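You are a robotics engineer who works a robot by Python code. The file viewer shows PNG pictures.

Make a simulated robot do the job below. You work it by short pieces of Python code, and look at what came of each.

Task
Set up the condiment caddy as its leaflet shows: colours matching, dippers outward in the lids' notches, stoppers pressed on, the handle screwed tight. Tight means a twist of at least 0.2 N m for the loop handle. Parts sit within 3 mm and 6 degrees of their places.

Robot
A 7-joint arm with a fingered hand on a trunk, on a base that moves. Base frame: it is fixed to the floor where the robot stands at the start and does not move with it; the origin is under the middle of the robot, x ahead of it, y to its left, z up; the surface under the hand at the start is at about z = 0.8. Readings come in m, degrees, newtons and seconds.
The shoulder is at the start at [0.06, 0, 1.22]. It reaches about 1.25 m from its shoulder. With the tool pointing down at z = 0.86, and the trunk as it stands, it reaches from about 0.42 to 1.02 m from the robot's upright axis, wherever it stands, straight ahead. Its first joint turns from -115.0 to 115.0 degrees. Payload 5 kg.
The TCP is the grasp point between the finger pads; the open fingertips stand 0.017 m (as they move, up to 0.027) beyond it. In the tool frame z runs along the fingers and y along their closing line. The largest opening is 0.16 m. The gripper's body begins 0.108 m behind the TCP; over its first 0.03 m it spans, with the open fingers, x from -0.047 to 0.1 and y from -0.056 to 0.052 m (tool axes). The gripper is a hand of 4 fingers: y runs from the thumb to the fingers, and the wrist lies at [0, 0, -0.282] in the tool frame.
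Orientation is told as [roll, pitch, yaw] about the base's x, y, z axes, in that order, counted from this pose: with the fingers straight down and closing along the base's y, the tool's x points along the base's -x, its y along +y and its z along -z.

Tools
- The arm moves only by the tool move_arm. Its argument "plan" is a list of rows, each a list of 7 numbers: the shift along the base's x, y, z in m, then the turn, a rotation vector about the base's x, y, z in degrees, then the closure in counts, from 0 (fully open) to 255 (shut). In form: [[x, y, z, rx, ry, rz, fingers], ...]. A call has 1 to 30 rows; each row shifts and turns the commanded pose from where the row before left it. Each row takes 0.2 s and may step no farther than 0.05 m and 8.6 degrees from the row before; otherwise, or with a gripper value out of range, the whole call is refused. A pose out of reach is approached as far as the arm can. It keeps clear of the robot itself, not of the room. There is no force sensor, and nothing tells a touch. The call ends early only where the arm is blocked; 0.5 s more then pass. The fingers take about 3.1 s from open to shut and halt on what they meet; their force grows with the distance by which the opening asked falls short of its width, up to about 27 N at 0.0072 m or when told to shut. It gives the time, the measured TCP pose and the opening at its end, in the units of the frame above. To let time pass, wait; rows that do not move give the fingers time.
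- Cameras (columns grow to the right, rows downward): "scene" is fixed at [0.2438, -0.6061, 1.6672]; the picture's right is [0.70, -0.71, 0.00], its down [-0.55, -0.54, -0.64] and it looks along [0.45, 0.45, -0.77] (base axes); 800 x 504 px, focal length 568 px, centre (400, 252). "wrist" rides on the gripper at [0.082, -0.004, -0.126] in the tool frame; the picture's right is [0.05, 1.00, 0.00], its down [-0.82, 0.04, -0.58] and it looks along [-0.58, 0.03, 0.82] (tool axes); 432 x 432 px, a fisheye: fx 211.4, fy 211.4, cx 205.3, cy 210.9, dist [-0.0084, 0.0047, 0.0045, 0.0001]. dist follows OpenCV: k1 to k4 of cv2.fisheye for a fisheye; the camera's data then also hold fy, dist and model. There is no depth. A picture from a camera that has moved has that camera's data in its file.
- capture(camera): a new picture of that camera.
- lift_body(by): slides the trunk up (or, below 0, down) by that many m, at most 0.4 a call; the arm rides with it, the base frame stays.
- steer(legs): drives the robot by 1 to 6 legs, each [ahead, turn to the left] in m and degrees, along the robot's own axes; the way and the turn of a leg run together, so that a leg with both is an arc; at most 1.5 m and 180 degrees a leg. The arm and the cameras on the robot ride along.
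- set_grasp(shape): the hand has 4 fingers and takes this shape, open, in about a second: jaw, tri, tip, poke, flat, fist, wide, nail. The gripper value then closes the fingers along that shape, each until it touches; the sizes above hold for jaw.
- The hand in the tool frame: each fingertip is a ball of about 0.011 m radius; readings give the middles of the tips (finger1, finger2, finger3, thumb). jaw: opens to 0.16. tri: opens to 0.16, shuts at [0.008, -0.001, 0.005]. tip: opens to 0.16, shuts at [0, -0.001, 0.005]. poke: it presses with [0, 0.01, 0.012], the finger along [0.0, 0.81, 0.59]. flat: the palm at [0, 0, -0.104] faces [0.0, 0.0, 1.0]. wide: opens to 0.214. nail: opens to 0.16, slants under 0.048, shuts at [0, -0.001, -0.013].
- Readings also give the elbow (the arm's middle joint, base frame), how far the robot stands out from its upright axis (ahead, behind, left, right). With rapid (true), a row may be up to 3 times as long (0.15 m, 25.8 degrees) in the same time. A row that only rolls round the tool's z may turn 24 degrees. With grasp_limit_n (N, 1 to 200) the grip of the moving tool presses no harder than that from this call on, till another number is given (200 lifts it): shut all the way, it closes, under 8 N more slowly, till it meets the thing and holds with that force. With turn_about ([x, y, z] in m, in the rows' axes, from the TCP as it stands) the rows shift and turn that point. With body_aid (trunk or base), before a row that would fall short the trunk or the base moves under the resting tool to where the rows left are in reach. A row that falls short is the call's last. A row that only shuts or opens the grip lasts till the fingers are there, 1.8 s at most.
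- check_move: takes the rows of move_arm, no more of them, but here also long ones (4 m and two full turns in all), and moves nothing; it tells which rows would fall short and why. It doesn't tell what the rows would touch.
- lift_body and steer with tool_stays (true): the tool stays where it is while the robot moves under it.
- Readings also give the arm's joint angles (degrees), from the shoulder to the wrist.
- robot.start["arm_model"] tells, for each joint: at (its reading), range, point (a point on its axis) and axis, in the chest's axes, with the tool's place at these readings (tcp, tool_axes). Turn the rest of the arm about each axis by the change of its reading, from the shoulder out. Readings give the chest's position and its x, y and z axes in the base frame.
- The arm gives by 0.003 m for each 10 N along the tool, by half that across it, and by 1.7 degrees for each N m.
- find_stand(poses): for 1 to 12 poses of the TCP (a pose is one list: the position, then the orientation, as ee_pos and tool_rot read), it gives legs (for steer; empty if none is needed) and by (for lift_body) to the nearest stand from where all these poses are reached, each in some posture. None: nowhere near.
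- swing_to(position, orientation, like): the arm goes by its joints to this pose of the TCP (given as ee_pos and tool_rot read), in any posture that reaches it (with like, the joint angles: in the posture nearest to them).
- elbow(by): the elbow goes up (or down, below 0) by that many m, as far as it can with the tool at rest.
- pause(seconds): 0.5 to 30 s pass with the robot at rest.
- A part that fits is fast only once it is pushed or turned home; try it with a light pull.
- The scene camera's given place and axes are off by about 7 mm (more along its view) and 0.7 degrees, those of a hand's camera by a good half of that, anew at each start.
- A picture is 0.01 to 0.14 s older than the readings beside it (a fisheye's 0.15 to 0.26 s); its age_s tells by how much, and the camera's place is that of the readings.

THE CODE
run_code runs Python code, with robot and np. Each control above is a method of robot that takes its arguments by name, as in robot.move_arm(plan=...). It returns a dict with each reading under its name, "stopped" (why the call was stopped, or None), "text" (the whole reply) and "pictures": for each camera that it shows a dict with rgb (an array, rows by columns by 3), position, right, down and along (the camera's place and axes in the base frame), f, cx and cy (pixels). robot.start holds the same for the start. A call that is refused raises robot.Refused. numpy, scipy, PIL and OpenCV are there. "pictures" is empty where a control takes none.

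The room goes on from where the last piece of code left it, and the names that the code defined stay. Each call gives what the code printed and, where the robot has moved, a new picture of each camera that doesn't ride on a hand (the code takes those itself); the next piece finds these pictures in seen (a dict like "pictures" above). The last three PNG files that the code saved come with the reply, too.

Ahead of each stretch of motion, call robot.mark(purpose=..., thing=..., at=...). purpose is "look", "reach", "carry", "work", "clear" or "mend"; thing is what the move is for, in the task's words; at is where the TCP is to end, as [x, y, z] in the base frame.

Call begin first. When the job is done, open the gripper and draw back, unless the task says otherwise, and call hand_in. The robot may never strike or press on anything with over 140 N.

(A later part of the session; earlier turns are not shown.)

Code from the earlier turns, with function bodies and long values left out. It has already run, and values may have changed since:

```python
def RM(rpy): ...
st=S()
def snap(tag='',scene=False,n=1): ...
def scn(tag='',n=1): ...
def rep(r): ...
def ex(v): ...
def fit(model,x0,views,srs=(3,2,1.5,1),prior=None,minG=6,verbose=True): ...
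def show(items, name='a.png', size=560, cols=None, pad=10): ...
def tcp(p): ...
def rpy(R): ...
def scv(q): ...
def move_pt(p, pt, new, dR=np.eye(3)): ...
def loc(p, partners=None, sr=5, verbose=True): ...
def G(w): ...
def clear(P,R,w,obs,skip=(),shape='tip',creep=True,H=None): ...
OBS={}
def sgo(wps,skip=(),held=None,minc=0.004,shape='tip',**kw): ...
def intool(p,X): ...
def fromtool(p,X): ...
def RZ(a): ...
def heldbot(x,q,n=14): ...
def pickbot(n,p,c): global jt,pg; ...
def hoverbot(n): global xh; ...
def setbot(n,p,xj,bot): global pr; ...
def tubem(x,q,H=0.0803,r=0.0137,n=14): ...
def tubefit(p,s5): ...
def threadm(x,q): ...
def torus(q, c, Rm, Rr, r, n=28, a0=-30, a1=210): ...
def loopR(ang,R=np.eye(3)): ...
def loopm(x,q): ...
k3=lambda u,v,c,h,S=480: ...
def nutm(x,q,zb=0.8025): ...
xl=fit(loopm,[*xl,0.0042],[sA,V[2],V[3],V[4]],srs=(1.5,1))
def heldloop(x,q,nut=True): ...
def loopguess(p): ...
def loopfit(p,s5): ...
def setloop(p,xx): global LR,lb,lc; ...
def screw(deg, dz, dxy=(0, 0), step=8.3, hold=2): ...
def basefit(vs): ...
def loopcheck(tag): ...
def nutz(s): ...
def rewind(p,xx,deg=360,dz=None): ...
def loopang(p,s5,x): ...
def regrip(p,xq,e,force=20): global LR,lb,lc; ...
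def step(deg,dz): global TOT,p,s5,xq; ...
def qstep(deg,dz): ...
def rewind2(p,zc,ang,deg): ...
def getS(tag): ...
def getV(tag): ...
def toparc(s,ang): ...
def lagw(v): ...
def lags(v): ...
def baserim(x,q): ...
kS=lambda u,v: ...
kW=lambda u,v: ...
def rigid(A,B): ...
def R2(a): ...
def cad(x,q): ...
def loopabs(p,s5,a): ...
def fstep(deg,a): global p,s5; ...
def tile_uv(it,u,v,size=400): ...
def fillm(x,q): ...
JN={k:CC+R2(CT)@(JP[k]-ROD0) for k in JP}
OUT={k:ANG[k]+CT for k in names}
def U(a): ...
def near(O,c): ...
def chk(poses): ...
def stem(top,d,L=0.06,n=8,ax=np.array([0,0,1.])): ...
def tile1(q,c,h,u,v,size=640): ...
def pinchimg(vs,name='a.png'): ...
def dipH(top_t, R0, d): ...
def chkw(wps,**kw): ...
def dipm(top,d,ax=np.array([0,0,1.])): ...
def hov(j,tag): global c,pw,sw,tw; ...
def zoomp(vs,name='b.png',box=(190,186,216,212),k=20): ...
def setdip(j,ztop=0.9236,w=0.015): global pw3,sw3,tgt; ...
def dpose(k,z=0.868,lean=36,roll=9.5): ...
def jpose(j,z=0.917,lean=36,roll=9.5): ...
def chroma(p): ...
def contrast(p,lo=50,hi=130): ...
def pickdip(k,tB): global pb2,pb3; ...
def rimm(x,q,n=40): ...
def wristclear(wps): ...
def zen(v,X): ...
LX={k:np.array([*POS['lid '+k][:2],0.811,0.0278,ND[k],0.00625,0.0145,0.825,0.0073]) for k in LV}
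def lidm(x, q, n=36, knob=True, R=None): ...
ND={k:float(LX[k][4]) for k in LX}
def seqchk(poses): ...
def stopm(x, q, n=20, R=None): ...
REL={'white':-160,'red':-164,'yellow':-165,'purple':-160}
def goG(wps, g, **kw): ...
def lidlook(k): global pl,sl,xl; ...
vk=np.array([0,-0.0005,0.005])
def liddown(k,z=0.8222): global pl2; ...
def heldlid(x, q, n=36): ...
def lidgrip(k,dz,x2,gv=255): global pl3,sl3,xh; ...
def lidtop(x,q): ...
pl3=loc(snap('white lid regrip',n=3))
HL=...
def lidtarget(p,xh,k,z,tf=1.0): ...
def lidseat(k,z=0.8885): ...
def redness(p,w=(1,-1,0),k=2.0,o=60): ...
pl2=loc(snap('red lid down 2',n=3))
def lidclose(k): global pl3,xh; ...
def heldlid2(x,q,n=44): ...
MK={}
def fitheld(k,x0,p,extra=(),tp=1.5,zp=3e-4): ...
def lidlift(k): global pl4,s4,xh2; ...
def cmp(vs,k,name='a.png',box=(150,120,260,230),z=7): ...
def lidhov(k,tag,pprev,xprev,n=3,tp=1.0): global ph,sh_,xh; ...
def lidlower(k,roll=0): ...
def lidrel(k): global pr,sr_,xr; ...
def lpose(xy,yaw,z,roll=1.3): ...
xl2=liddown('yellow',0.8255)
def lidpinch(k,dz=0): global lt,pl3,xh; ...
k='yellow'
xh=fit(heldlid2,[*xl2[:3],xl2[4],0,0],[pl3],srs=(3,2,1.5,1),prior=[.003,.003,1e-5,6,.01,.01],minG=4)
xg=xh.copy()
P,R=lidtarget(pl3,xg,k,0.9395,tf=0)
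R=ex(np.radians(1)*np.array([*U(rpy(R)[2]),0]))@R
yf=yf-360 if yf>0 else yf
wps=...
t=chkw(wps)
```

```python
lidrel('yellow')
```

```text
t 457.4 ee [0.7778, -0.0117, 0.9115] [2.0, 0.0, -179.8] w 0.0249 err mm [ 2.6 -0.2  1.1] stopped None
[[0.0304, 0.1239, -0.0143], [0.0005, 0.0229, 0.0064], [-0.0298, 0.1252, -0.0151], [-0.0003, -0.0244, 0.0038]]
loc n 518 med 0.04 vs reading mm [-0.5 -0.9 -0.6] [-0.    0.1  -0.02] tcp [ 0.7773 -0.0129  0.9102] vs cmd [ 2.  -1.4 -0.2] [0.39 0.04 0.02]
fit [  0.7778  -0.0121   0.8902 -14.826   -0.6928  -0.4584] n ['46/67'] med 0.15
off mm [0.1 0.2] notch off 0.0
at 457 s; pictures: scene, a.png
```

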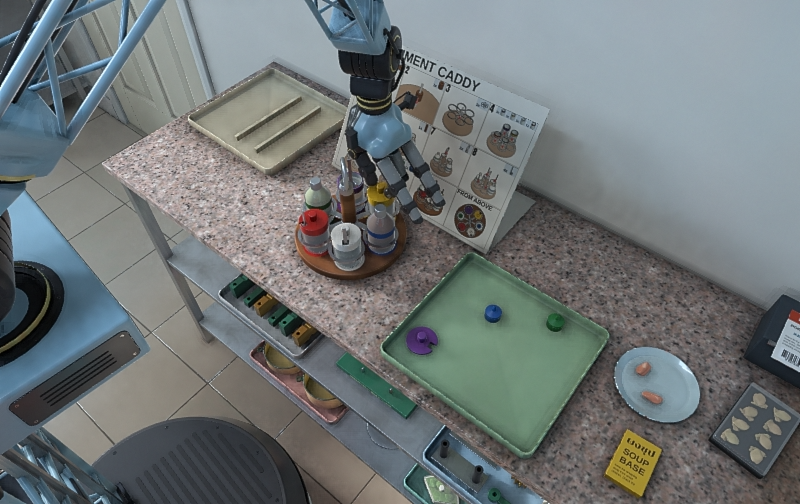

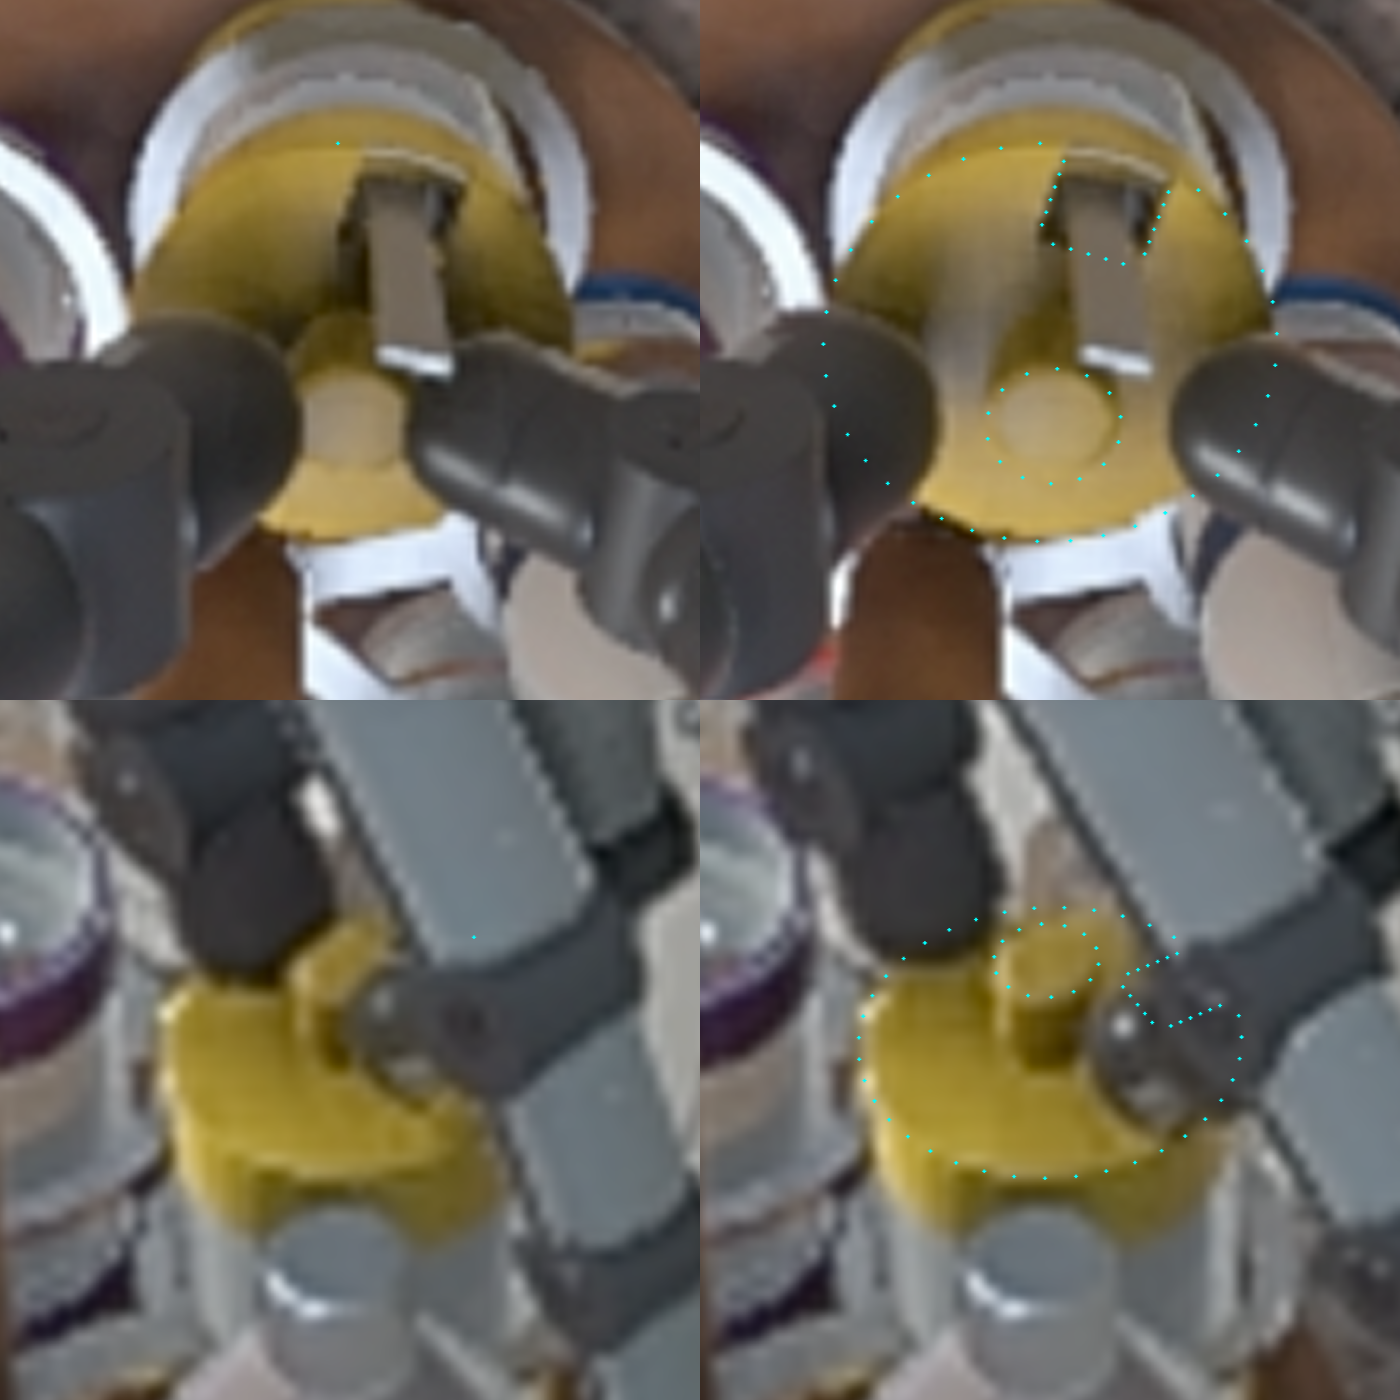

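```python
k='purple'; yp=ND[k]+REL[k]; PH,RH=lpose(LX[k],yp,0.847)
w1=[(st.p+[0,0,0.04],None,None,0.02),(st.p+[-0.005,-0.06,0.062],RM([2.3,0,-183]),G(0.028)),(PH+[0.03,0.045,0.05],RM([1.3,0,yp+9]),None),(PH+[0,0.002,0.001],RH,None,0.025)]
t=chkw(w1+[(PH-[0,0,0.023],RH,None)]); assert 'every' in t
robot.mark(purpose='reach',thing='purple lid',at=[float(x) for x in lpose(LX[k],yp,0.8255)[0]])
sgo(w1,skip=('on yellow','yellow'),minc=0.006)
print(st.last['fingertips'],st.last['joint angles'])
LX[k][2]=0.8088; LX[k][3]=0.0278; LX[k][7]=0.8248; LX[k][5]=0.0064; LX[k][6]=0.0146; LX[k][8]=0.0074
lidlook(k)
s=scv(scn('yellow lid on',n=10)); cc=np.array([*JN['yellow'],0.888]); xn=[*JN['yellow'],0.890,OUT['yellow'],0,0]
show([(s,heldlid(xn,s),cc,26),(s,heldlid(xn,s)[:1],cc,26)],'b.png',600)
```

```text
19 every row is in reach
min clearance (np.float64(0.0138), 'finger-dip yellow', array([ 0.775, -0.011,  0.93 ]))
t 461.1 ee [0.6287, -0.2648, 0.853] [0.9, -0.1, 118.0] w 0.0275 err mm [ 2.2  1.3 -0. ] stopped None
[[0.03, 0.1248, -0.0156], [-0.0006, 0.0252, 0.0056], [-0.0298, 0.1252, -0.0151], [0.0002, -0.0272, 0.0044]] [35.5, 42.2, 7.6, 121.2, -18.7, 18.3, 139.9]
loc n 299 med 0.06 vs reading mm [-1.9 -1.7 -1.2] [ 0.08  0.18 -0.04] tcp [ 0.6264 -0.2671  0.8522] vs cmd [-0.1 -1.  -0.9] [ 0.33 -0.24 -0.  ]
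fit [  0.6268  -0.2678   0.8088   0.0274 -82.7959   0.0064   0.0151   0.8248   0.0069] n ['60/67'] med 0.23
shift [-0.   0.1] -0.8
at 461 s; pictures: scene, a.png, b.png
```

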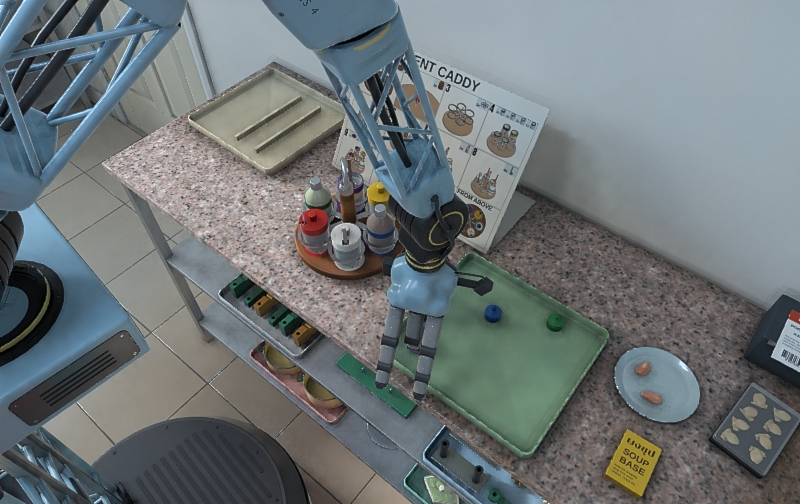

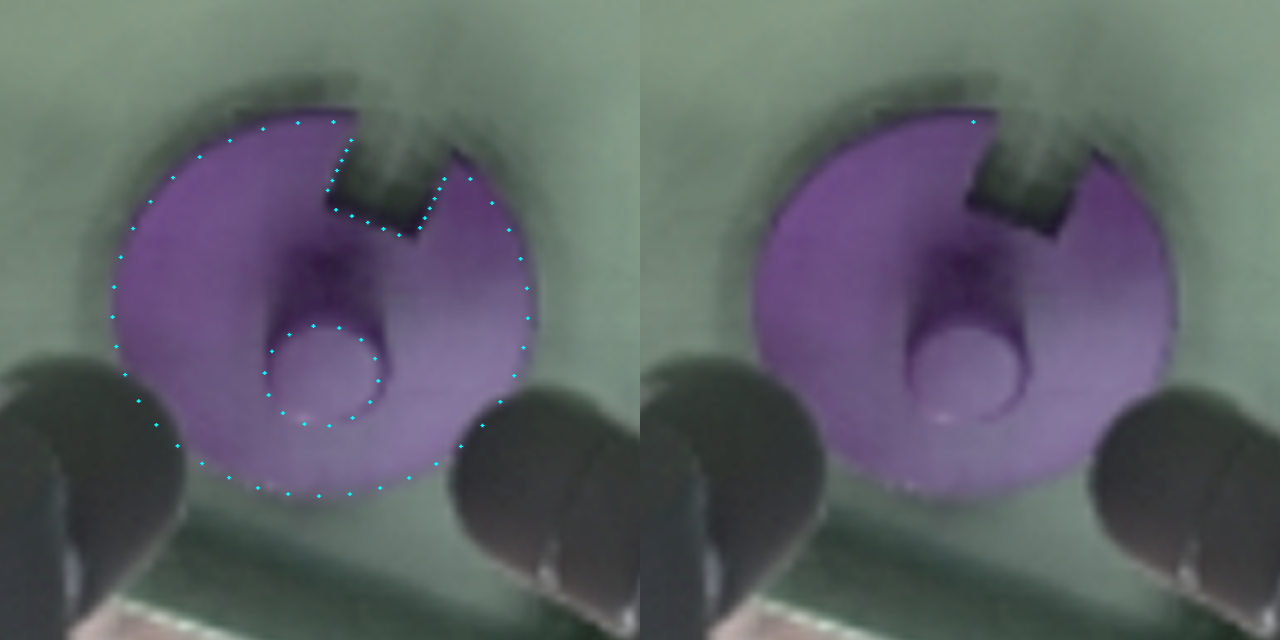

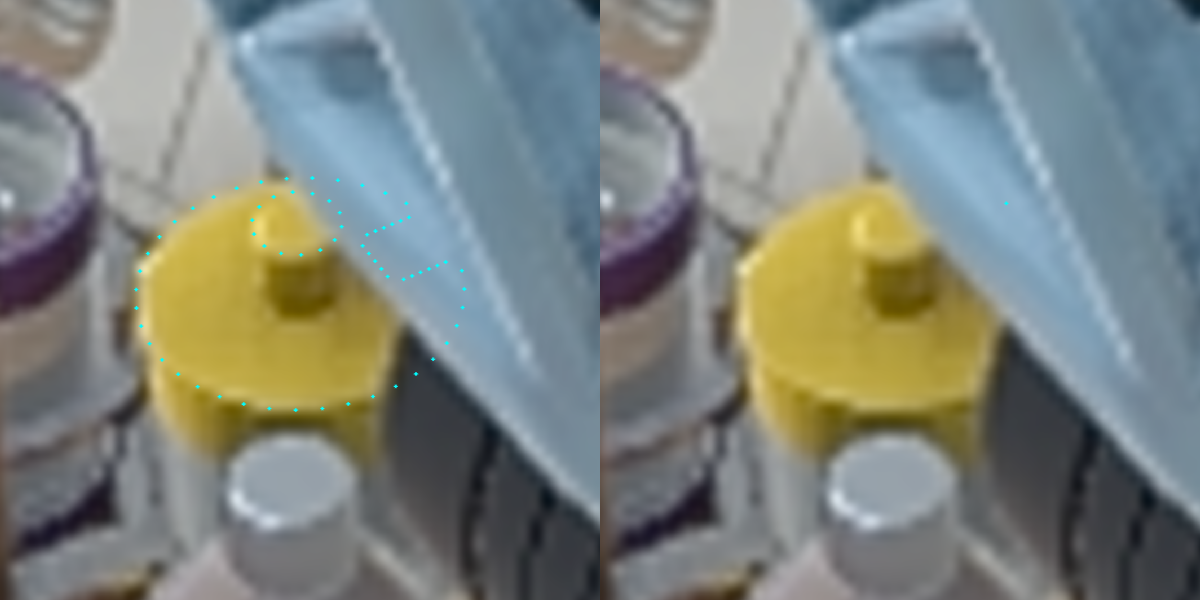

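```python
xl[:2]+=0.0004*U(yp+90); xl[3]=0.0279; xl[8]=0.0074
xl2=liddown('purple',0.8252); print(st.last['fingertips'],tcp(pl2)[0],rpy(tcp(pl2)[1]))
```

```text
[-0.0003 -0.0011 -0.0219]
t 462.8 ee [0.6283, -0.2666, 0.8329] [1.0, 0.0, 118.0] w 0.0275 err mm [2.1 0.5 1.8] stopped None
loc n 196 med 0.06 vs reading mm [-0.6 -1.9 -0.8] [ 0.05  0.1  -0.  ] tcp [ 0.6274 -0.2695  0.8304] vs cmd [ 1.2 -2.4 -0.7] [ 0.22 -0.24  0.05]
fit [  0.6265  -0.2677   0.8088   0.0279 -82.4304   0.0064   0.0151   0.8248   0.0074] n ['51/67'] med 0.18
pinch-knob mm [ 1.2 -1.7] z 0.8253567058350627 [np.float64(0.8481), np.float64(0.8252), np.float64(0.8477), np.float64(0.8255)]
[[0.03, 0.1248, -0.0156], [-0.0006, 0.0252, 0.0056], [-0.0298, 0.1252, -0.0151], [0.0002, -0.0272, 0.0044]] [ 0.6274 -0.2695  0.8304] [  0.9865  -0.0851 118.0431]
at 463 s; pictures: scene, a.png
```

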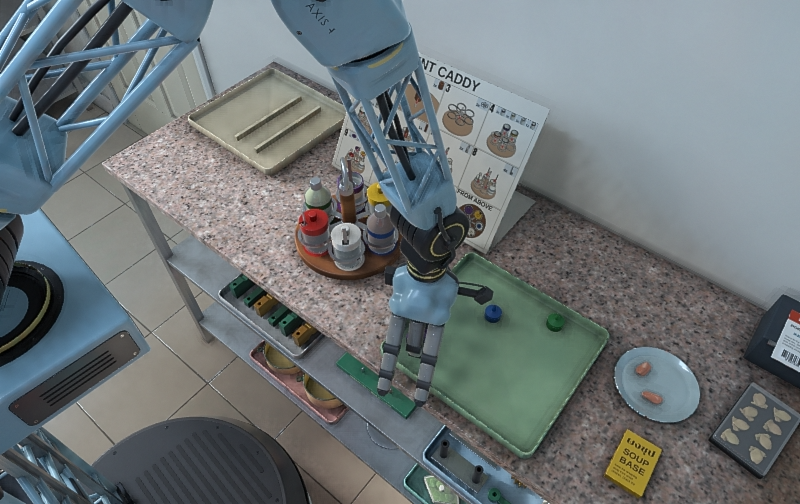

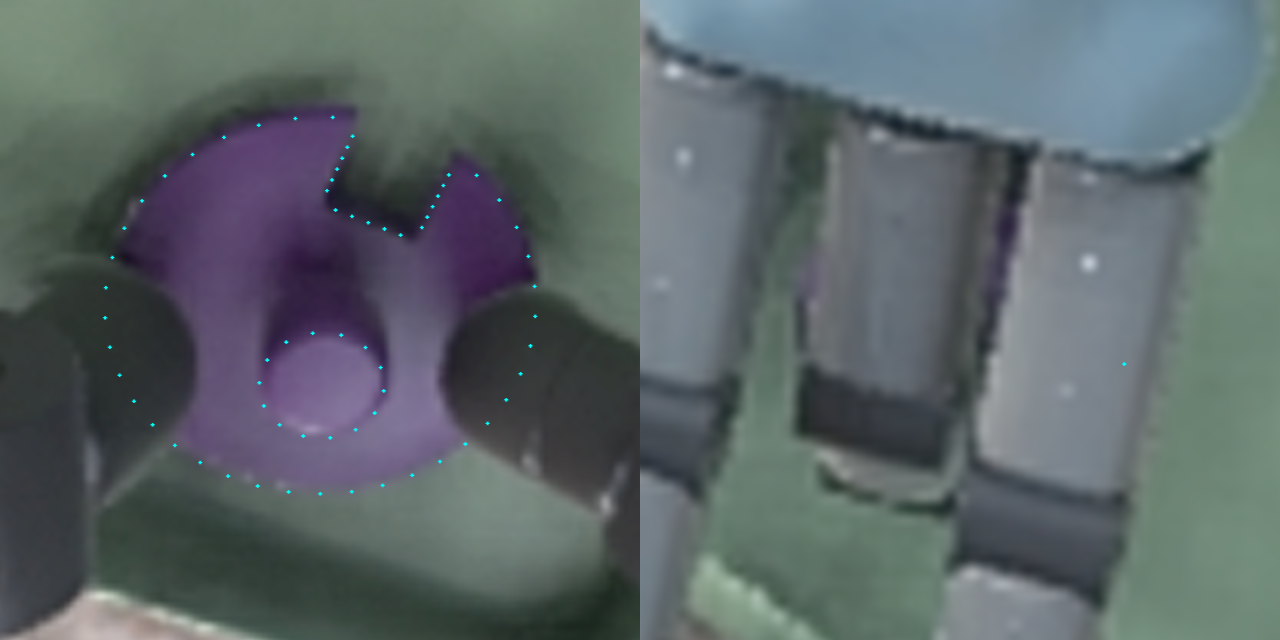

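```python
d=[-0.0011,0.0016,0.0003]
r=robot.move_arm(plan=[[*d,0,0,0,G(0.028)],[0,0,0,0,0,0,G(0.028)]]); st.p=st.p+d; rep(r)
pl2=loc(snap('purple lid down 2',n=2)); print('pinch-knob mm',((fromtool(pl2,vk)[:2]-xl2[:2])*1e3).round(1),tcp(pl2)[0])
tz=tcp(pl2)[0][2]; assert 0.8298<tz<0.8325
lidpinch('purple',-0.0006 if tz>0.8313 else 0)
```

```text
t 463.3 ee [0.6272, -0.2667, 0.832] [0.9, 0.0, 118.0] w 0.0275 err mm [ 2.1 -1.2  0.6] stopped None
loc n 194 med 0.05 vs reading mm [ 0.  -2.5 -1. ] [ 0.02  0.1  -0.02] tcp [ 0.6273 -0.2695  0.8304] vs cmd [ 2.2 -4.  -1. ] [ 0.24 -0.3   0.02]
pinch-knob mm [ 1.1 -1.6] [ 0.6273 -0.2695  0.8304]
t 465.0 ee [0.6271, -0.2666, 0.8318] [1.0, 0.0, 118.0] w 0.0129 err mm [ 2.  -1.1  0.4] stopped None
[[0.0294, 0.1119, -0.0043], [0.0001, 0.0165, 0.006], [-0.0303, 0.1089, -0.0018], [-0.0004, -0.0178, 0.004]]
loc n 195 med 0.05 vs reading mm [-1.  -1.4 -1. ] [ 0.04  0.05 -0.02] tcp [ 0.6261 -0.2683  0.8301] vs cmd [ 1.  -2.8 -1.2] [ 0.25 -0.29  0.02]
fit [  0.6274  -0.2679   0.8088 -83.876    0.0003   0.0002] n ['37/40'] med 0.28
in tool [ 0.0002 -0.0017  0.0213] [np.float64(0.8362), np.float64(0.8244), np.float64(0.8337), np.float64(0.8259)]
at 465 s; pictures: scene, a.png
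```

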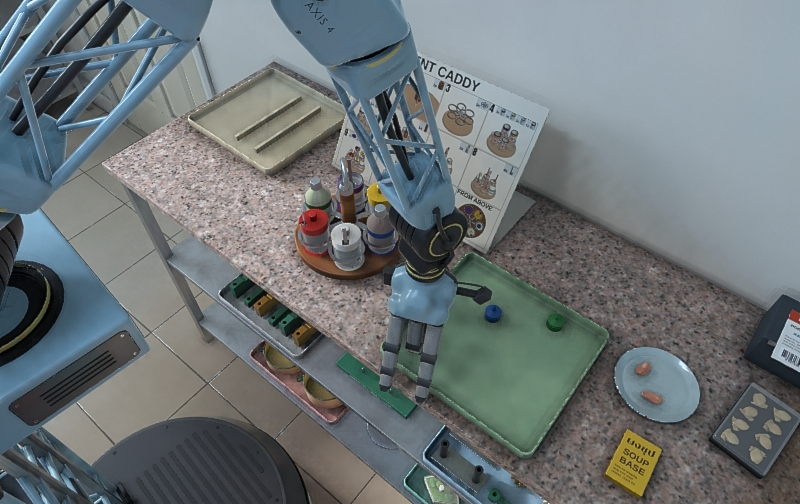

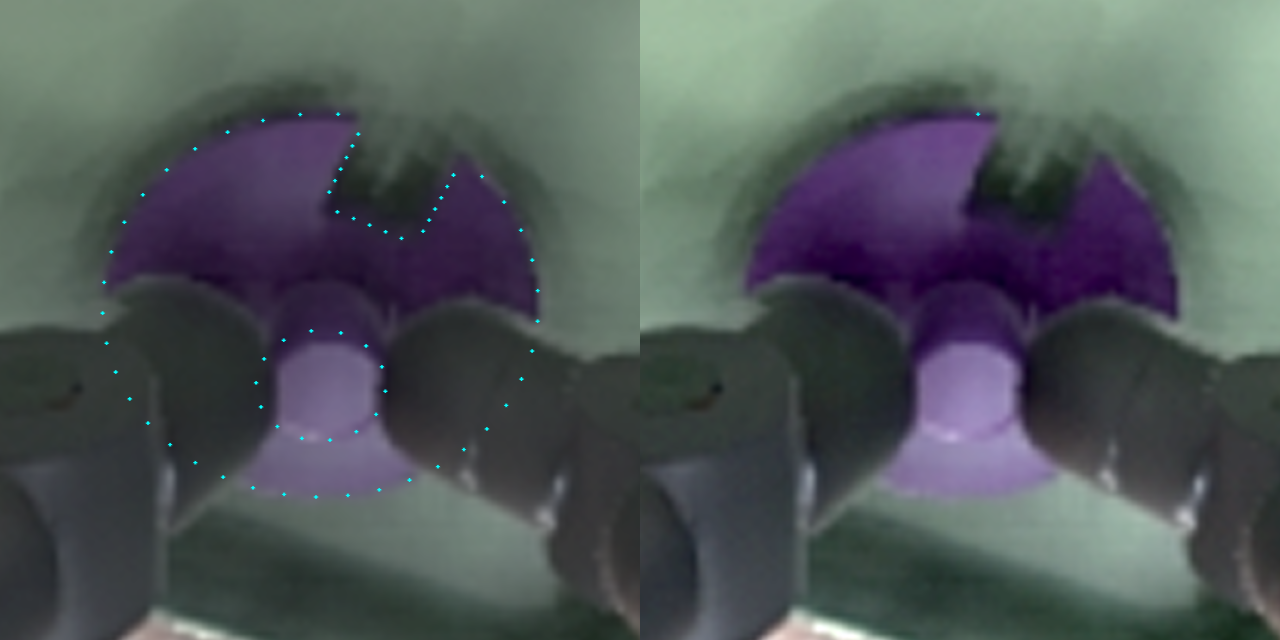

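```python
k='purple'
xg=xh.copy(); xg[3]=-83.2
P,R=lidtarget(pl3,xg,k,0.9398,tf=0); R=ex(np.radians(1)*np.array([*U(rpy(R)[2]),0]))@R; print(P,rpy(R))
OBS.pop('lid purple',None)
for dz in (0,-0.025,-0.05): print(clear(P+[0.001,-0.002,dz],R,0.012,near(OBS,P),skip=(k,)),clear(P+[0.001,-0.002,dz],R,0.026,near(OBS,P),skip=(k,)))
yf=rpy(R)[2]
wps=[(st.p+[0,0,0.006],None,None,0.004),(st.p+[0,0,0.03],None,None,0.014),(np.array([0.70,-0.20,0.945]),RM([1.5,0,-205]),None,0.035),(np.array([0.80,-0.06,0.98]),RM([2,0,-150]),None,0.04),(np.array([0.795,0.035,0.975]),RM([2,0,yf-5]),None,0.035),(P,R,None,0.02)]
t=chkw(wps); assert 'every' in t
robot.mark(purpose='carry',thing='purple lid',at=[float(x) for x in P-[0,0,0.05]])
sgo(wps,held=HL,minc=0.006); print(st.last['fingertips'])
lidhov(k,'purple lid over jar',pl3,xg)
```

```text
[0.7589 0.0601 0.9624] [   2.3       0.     -113.6545]
(np.float64(0.02354407866539892), 'thumb-loop') (np.float64(0.024912193666270677), 'thumb-loop')
(np.float64(0.007771477262624659), 'finger-dip purple') (np.float64(0.012000269543445486), 'finger-dip purple')
(np.float64(0.006712718315943793), 'finger-dip purple') (np.float64(0.011102155230971496), 'finger-dip purple')
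27 every row is in reach
min clearance (np.float64(0.0098), 'held-dip purple', array([0.759, 0.06 , 0.962]))
t 470.6 ee [0.761, 0.059, 0.9619] [2.1, 0.0, -113.9] w 0.0124 err mm [ 2.1 -1.1 -0.5] stopped None
[[0.03, 0.0933, 0.0048], [0.0001, 0.0165, 0.006], [-0.0301, 0.1016, 0.0021], [-0.0004, -0.0178, 0.004]]
loc n 797 med 0.08 vs reading mm [-0.1 -0.2  0.2] [ 0.   -0.21  0.09] tcp [0.7615 0.059  0.9621] vs cmd [ 2.5 -1.1 -0.3] [ 0.12  0.03 -0.11]
fit [ 0.7612  0.0602  0.9407 44.5735 -1.414  -1.1998] n ['29/41'] med 0.22
predicted off [2.  1.5] -0.1 | in tool [ 0.0009 -0.0016  0.0213] off mm [2.4 2.1] notch off -0.6
at 471 s; pictures: scene, a.png
```

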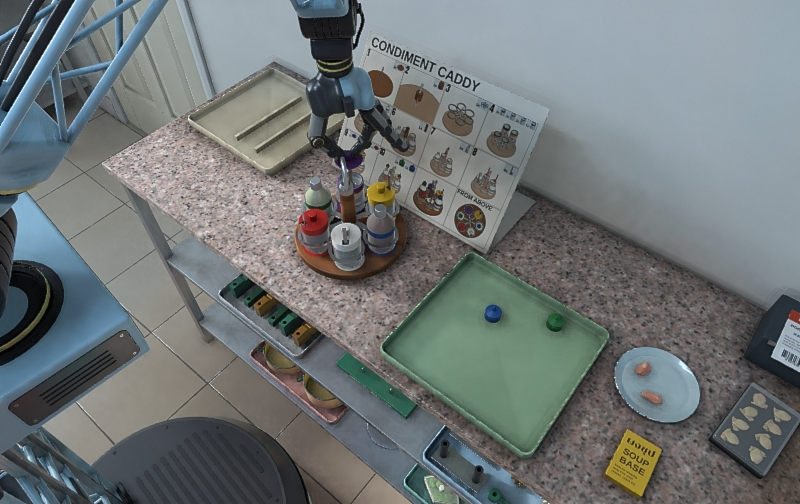

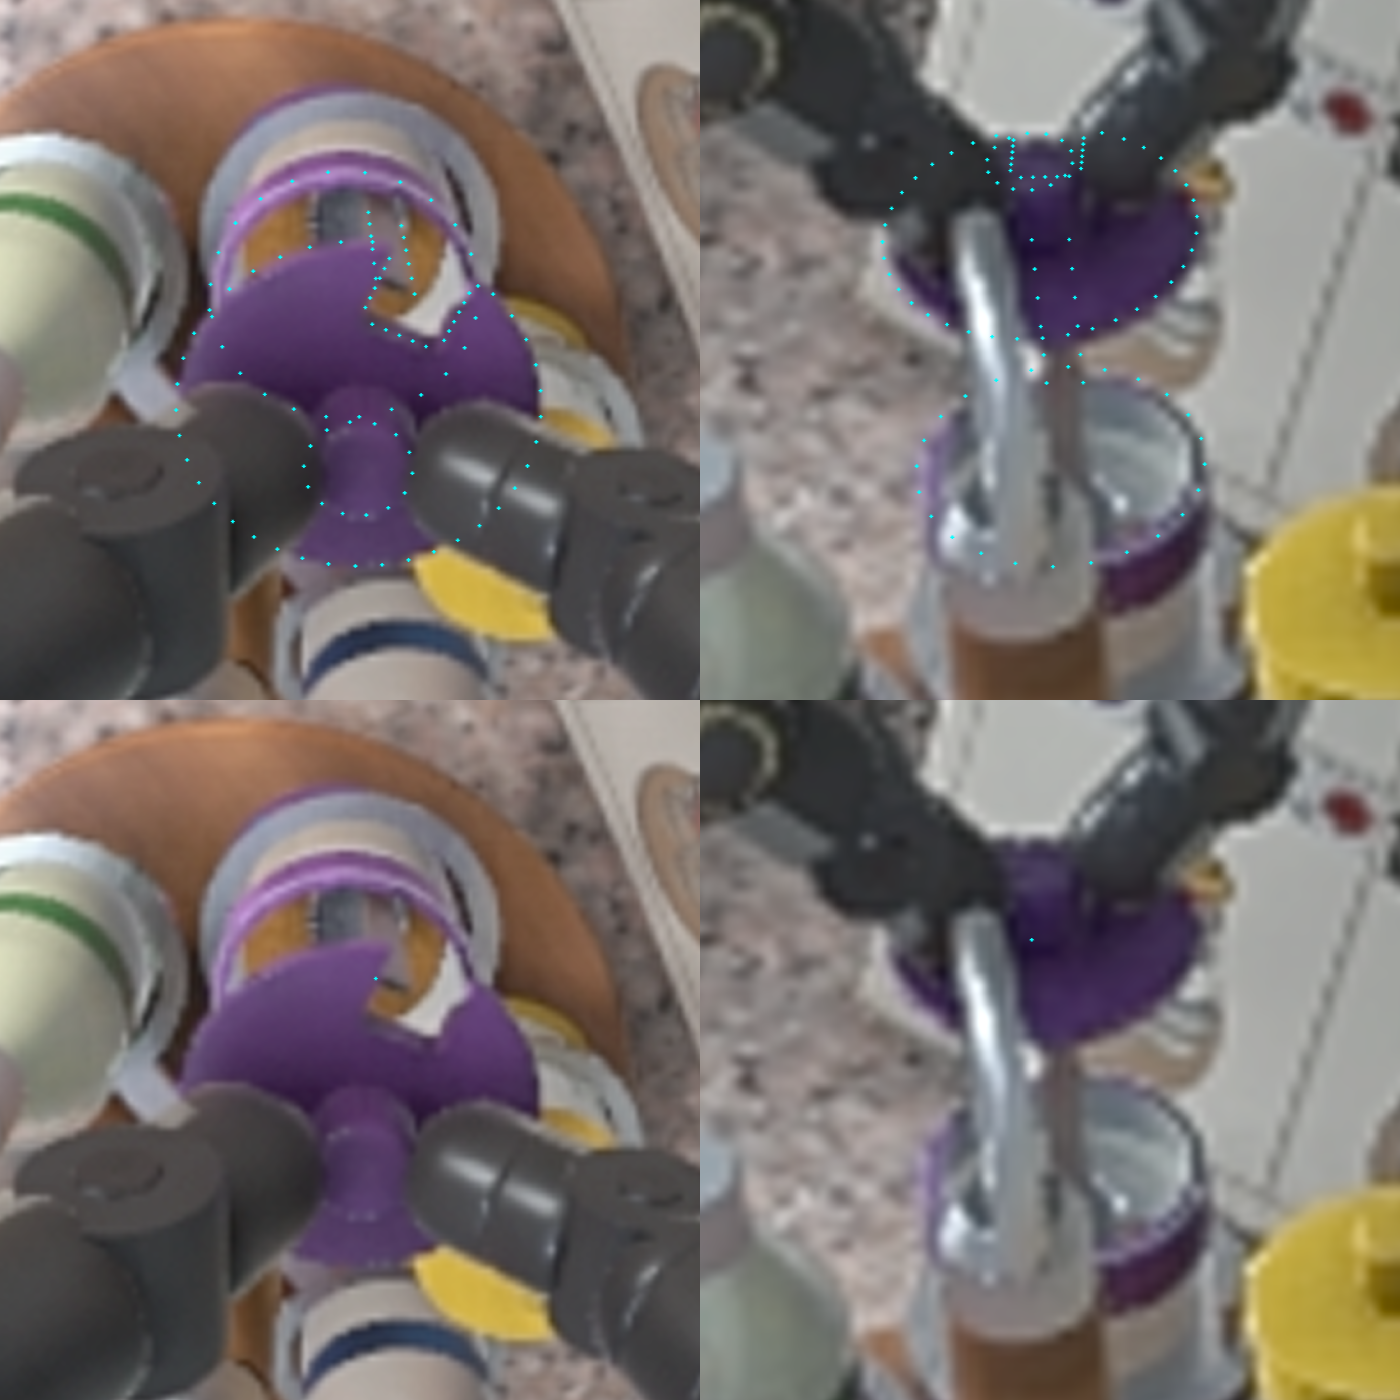

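```python
xh[4]=xh[5]=0
dR=RZ((OUT[k]-xh[3]+180)%360-180)@ex(np.radians(0.7)*np.array([*U(rpy(st.R)[2]),0]))
P,R=move_pt(ph,xh[:3],[*JN[k],0.8975],dR); print(P-st.p,rpy(R))
wps=[(P+[0,0,0.040],R,None,0.003),(P+[0,0,0.02],R,None,0.007),(P,R,None,0.01)]
off=tcp(ph)[0]-st.p
for dz in (0.02,0,-0.008): print(clear(P+off+[0,0,dz],R,0.012,near(OBS,P),skip=(k,)),clear(P+off+[0,0,dz],R,0.026,near(OBS,P),skip=(k,)))
sgo(wps,skip=(k,),minc=0.004)
lidhov(k,k+' lid low',ph,xh); print(st.last['fingertips'])
```

```text
[-0.0026 -0.002  -0.0432] [   3.       0.    -113.078]
(np.float64(0.009215902027974213), 'finger-dip purple') (np.float64(0.013093869312265268), 'finger-dip purple')
(np.float64(0.00758433147394365), 'finger-dip purple') (np.float64(0.011659344642183373), 'finger-dip purple')
(np.float64(0.00758433147394365), 'finger-dip purple') (np.float64(0.01058776266799662), 'thumb-greenbot')
min clearance (np.float64(0.0064), 'finger-dip purple', array([0.756, 0.058, 0.929]))
t 472.9 ee [0.7587, 0.0573, 0.9191] [3.0, 0.1, -113.3] w 0.0124 err mm [ 2.4 -0.8 -0.1] stopped None
loc n 649 med 0.07 vs reading mm [ 0.1  0.  -0.1] [ 0.03 -0.11 -0.03] tcp [0.7587 0.057  0.9185] vs cmd [ 2.4 -1.1 -0.7] [ 0.15 -0.1  -0.24]
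fit [ 0.7588  0.0585  0.8971 43.1637 -2.6843 -0.8698] n ['35/41'] med 0.29
predicted off [-0.1  0. ] -0.1 | in tool [ 0.0013 -0.0017  0.0213] off mm [-0.1  0.4] notch off -2.0
[[0.03, 0.0933, 0.0048], [0.0001, 0.0165, 0.006], [-0.0301, 0.1016, 0.0021], [-0.0004, -0.0178, 0.004]]
at 473 s; pictures: scene, a.png
```

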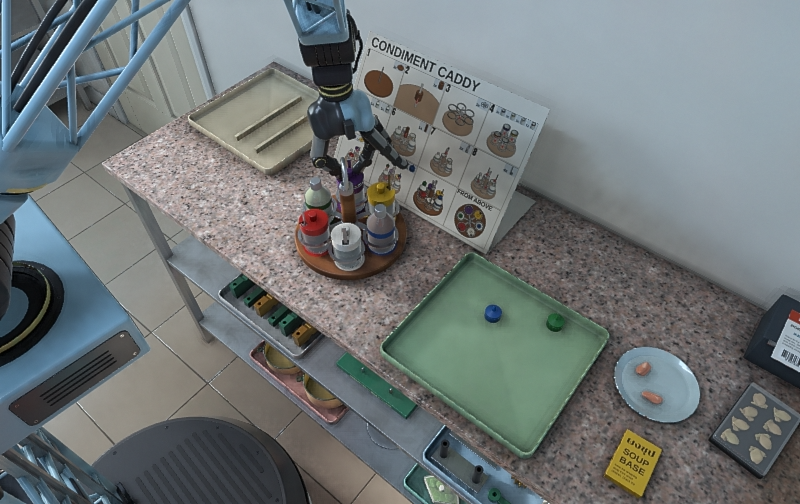

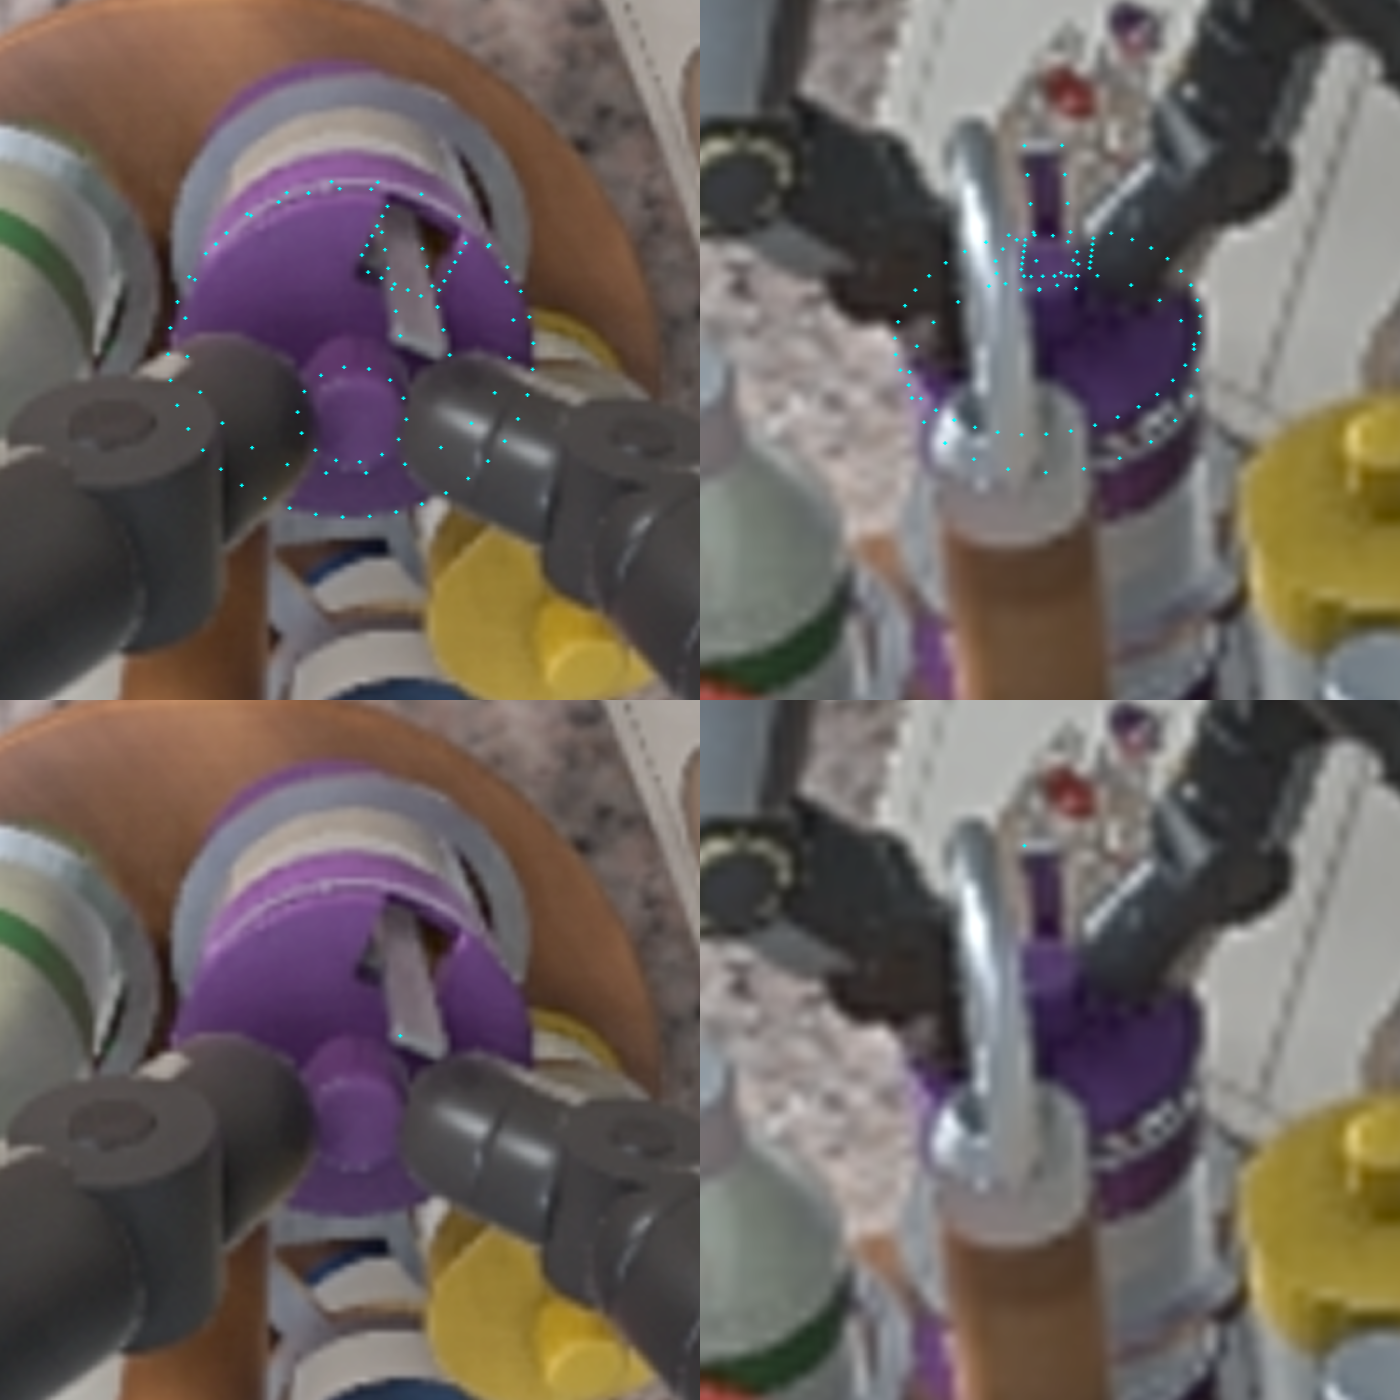

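```python
xh[:2]=JN['purple']+[-0.0001,0.0002]; xh[3]=OUT['purple']-0.8; xh[4]=xh[5]=0
lidseat('purple',0.8882)
```

```text
[ 0.0001 -0.0002 -0.0089] [0.  0.  0.8]
t 474.2 ee [0.7581, 0.0569, 0.9108] [2.9, 0.1, -112.6] w 0.0122 err mm [ 1.7 -1.   0.5] stopped None
[[0.03, 0.0933, 0.0048], [0.0001, 0.0165, 0.006], [-0.0301, 0.1016, 0.0021], [-0.0004, -0.0178, 0.004]]
loc n 619 med 0.07 vs reading mm [-0.7 -0.4 -0.4] [-0.   -0.19  0.03] tcp [0.7581 0.0571 0.9101] vs cmd [ 1.6 -0.8 -0.2] [ 0.13 -0.13 -0.27]
fit [ 0.7578  0.057   0.8887 47.0642  1.6246  0.1592] n ['34/42'] med 0.15
predicted off [-0.7  0.3] -0.0 | in tool [-0.0003 -0.0014  0.0213] off mm [-1.1 -1. ] notch off 1.9
at 474 s; pictures: scene, a.png
```

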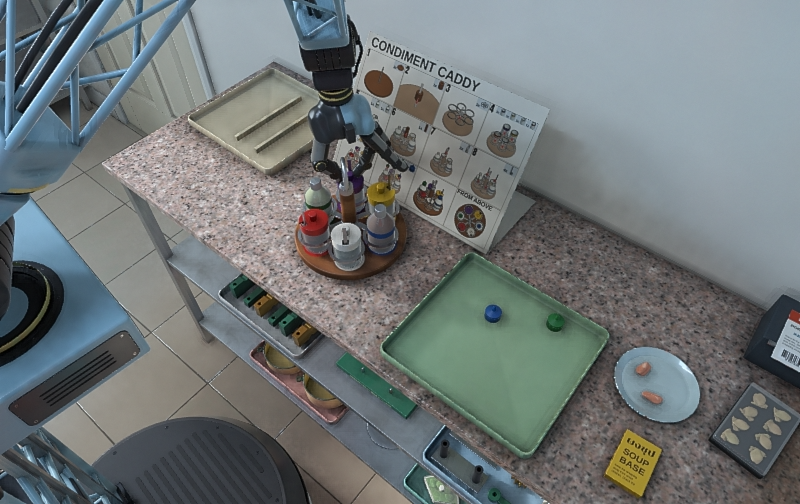

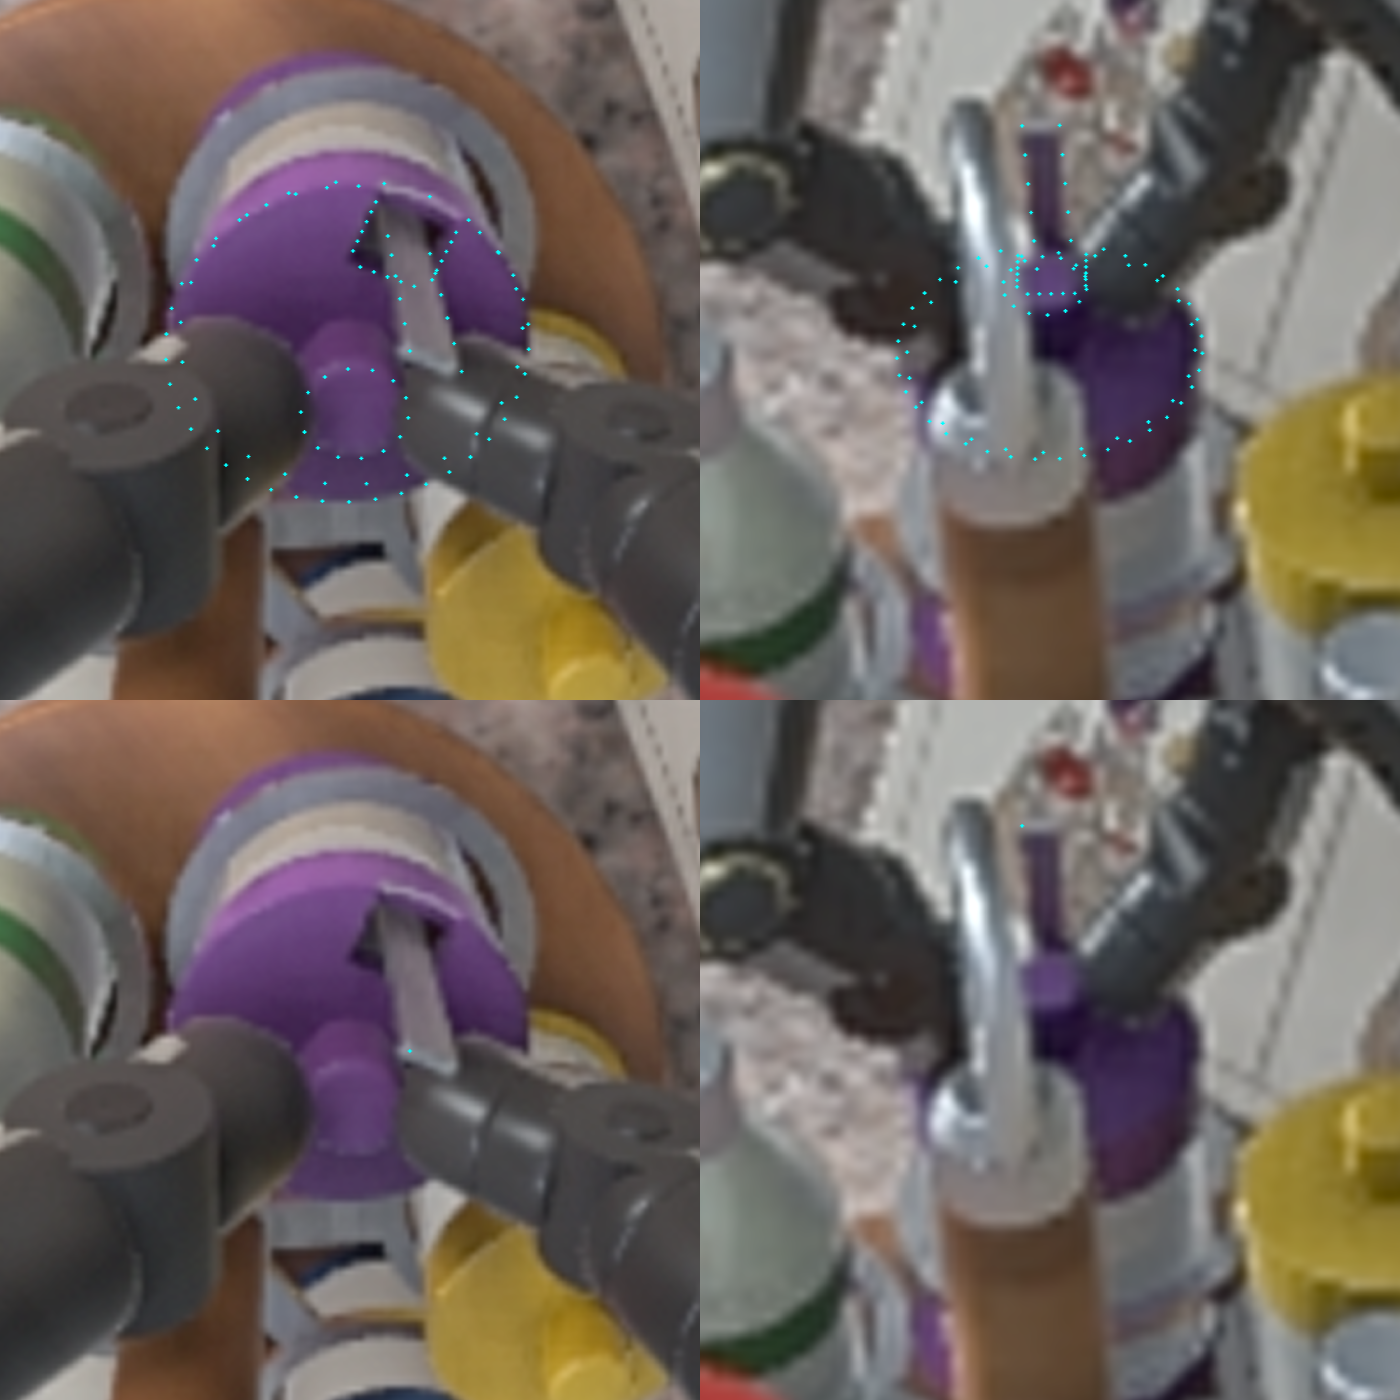

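```python
lidrel('purple')
```

```text
t 476.1 ee [0.7571, 0.0582, 0.9102] [3.0, 0.2, -112.5] w 0.0257 err mm [ 0.7  0.3 -0.1] stopped None
[[0.0299, 0.1251, -0.0153], [-0.0002, 0.0229, 0.0069], [-0.0292, 0.1209, -0.0114], [0.0, -0.0277, 0.0041]]
loc n 614 med 0.07 vs reading mm [-0.4 -1.  -0.9] [-0.06 -0.1  -0.07] tcp [0.758  0.0573 0.9091] vs cmd [ 1.5 -0.6 -1.1] [ 0.14 -0.14 -0.27]
fit [ 0.758   0.0545  0.8846 46.4388 -1.7026 -0.6065] n ['52/67'] med 0.21
off mm [-0.9 -3.6] notch off 1.3
at 476 s; pictures: scene, a.png
```

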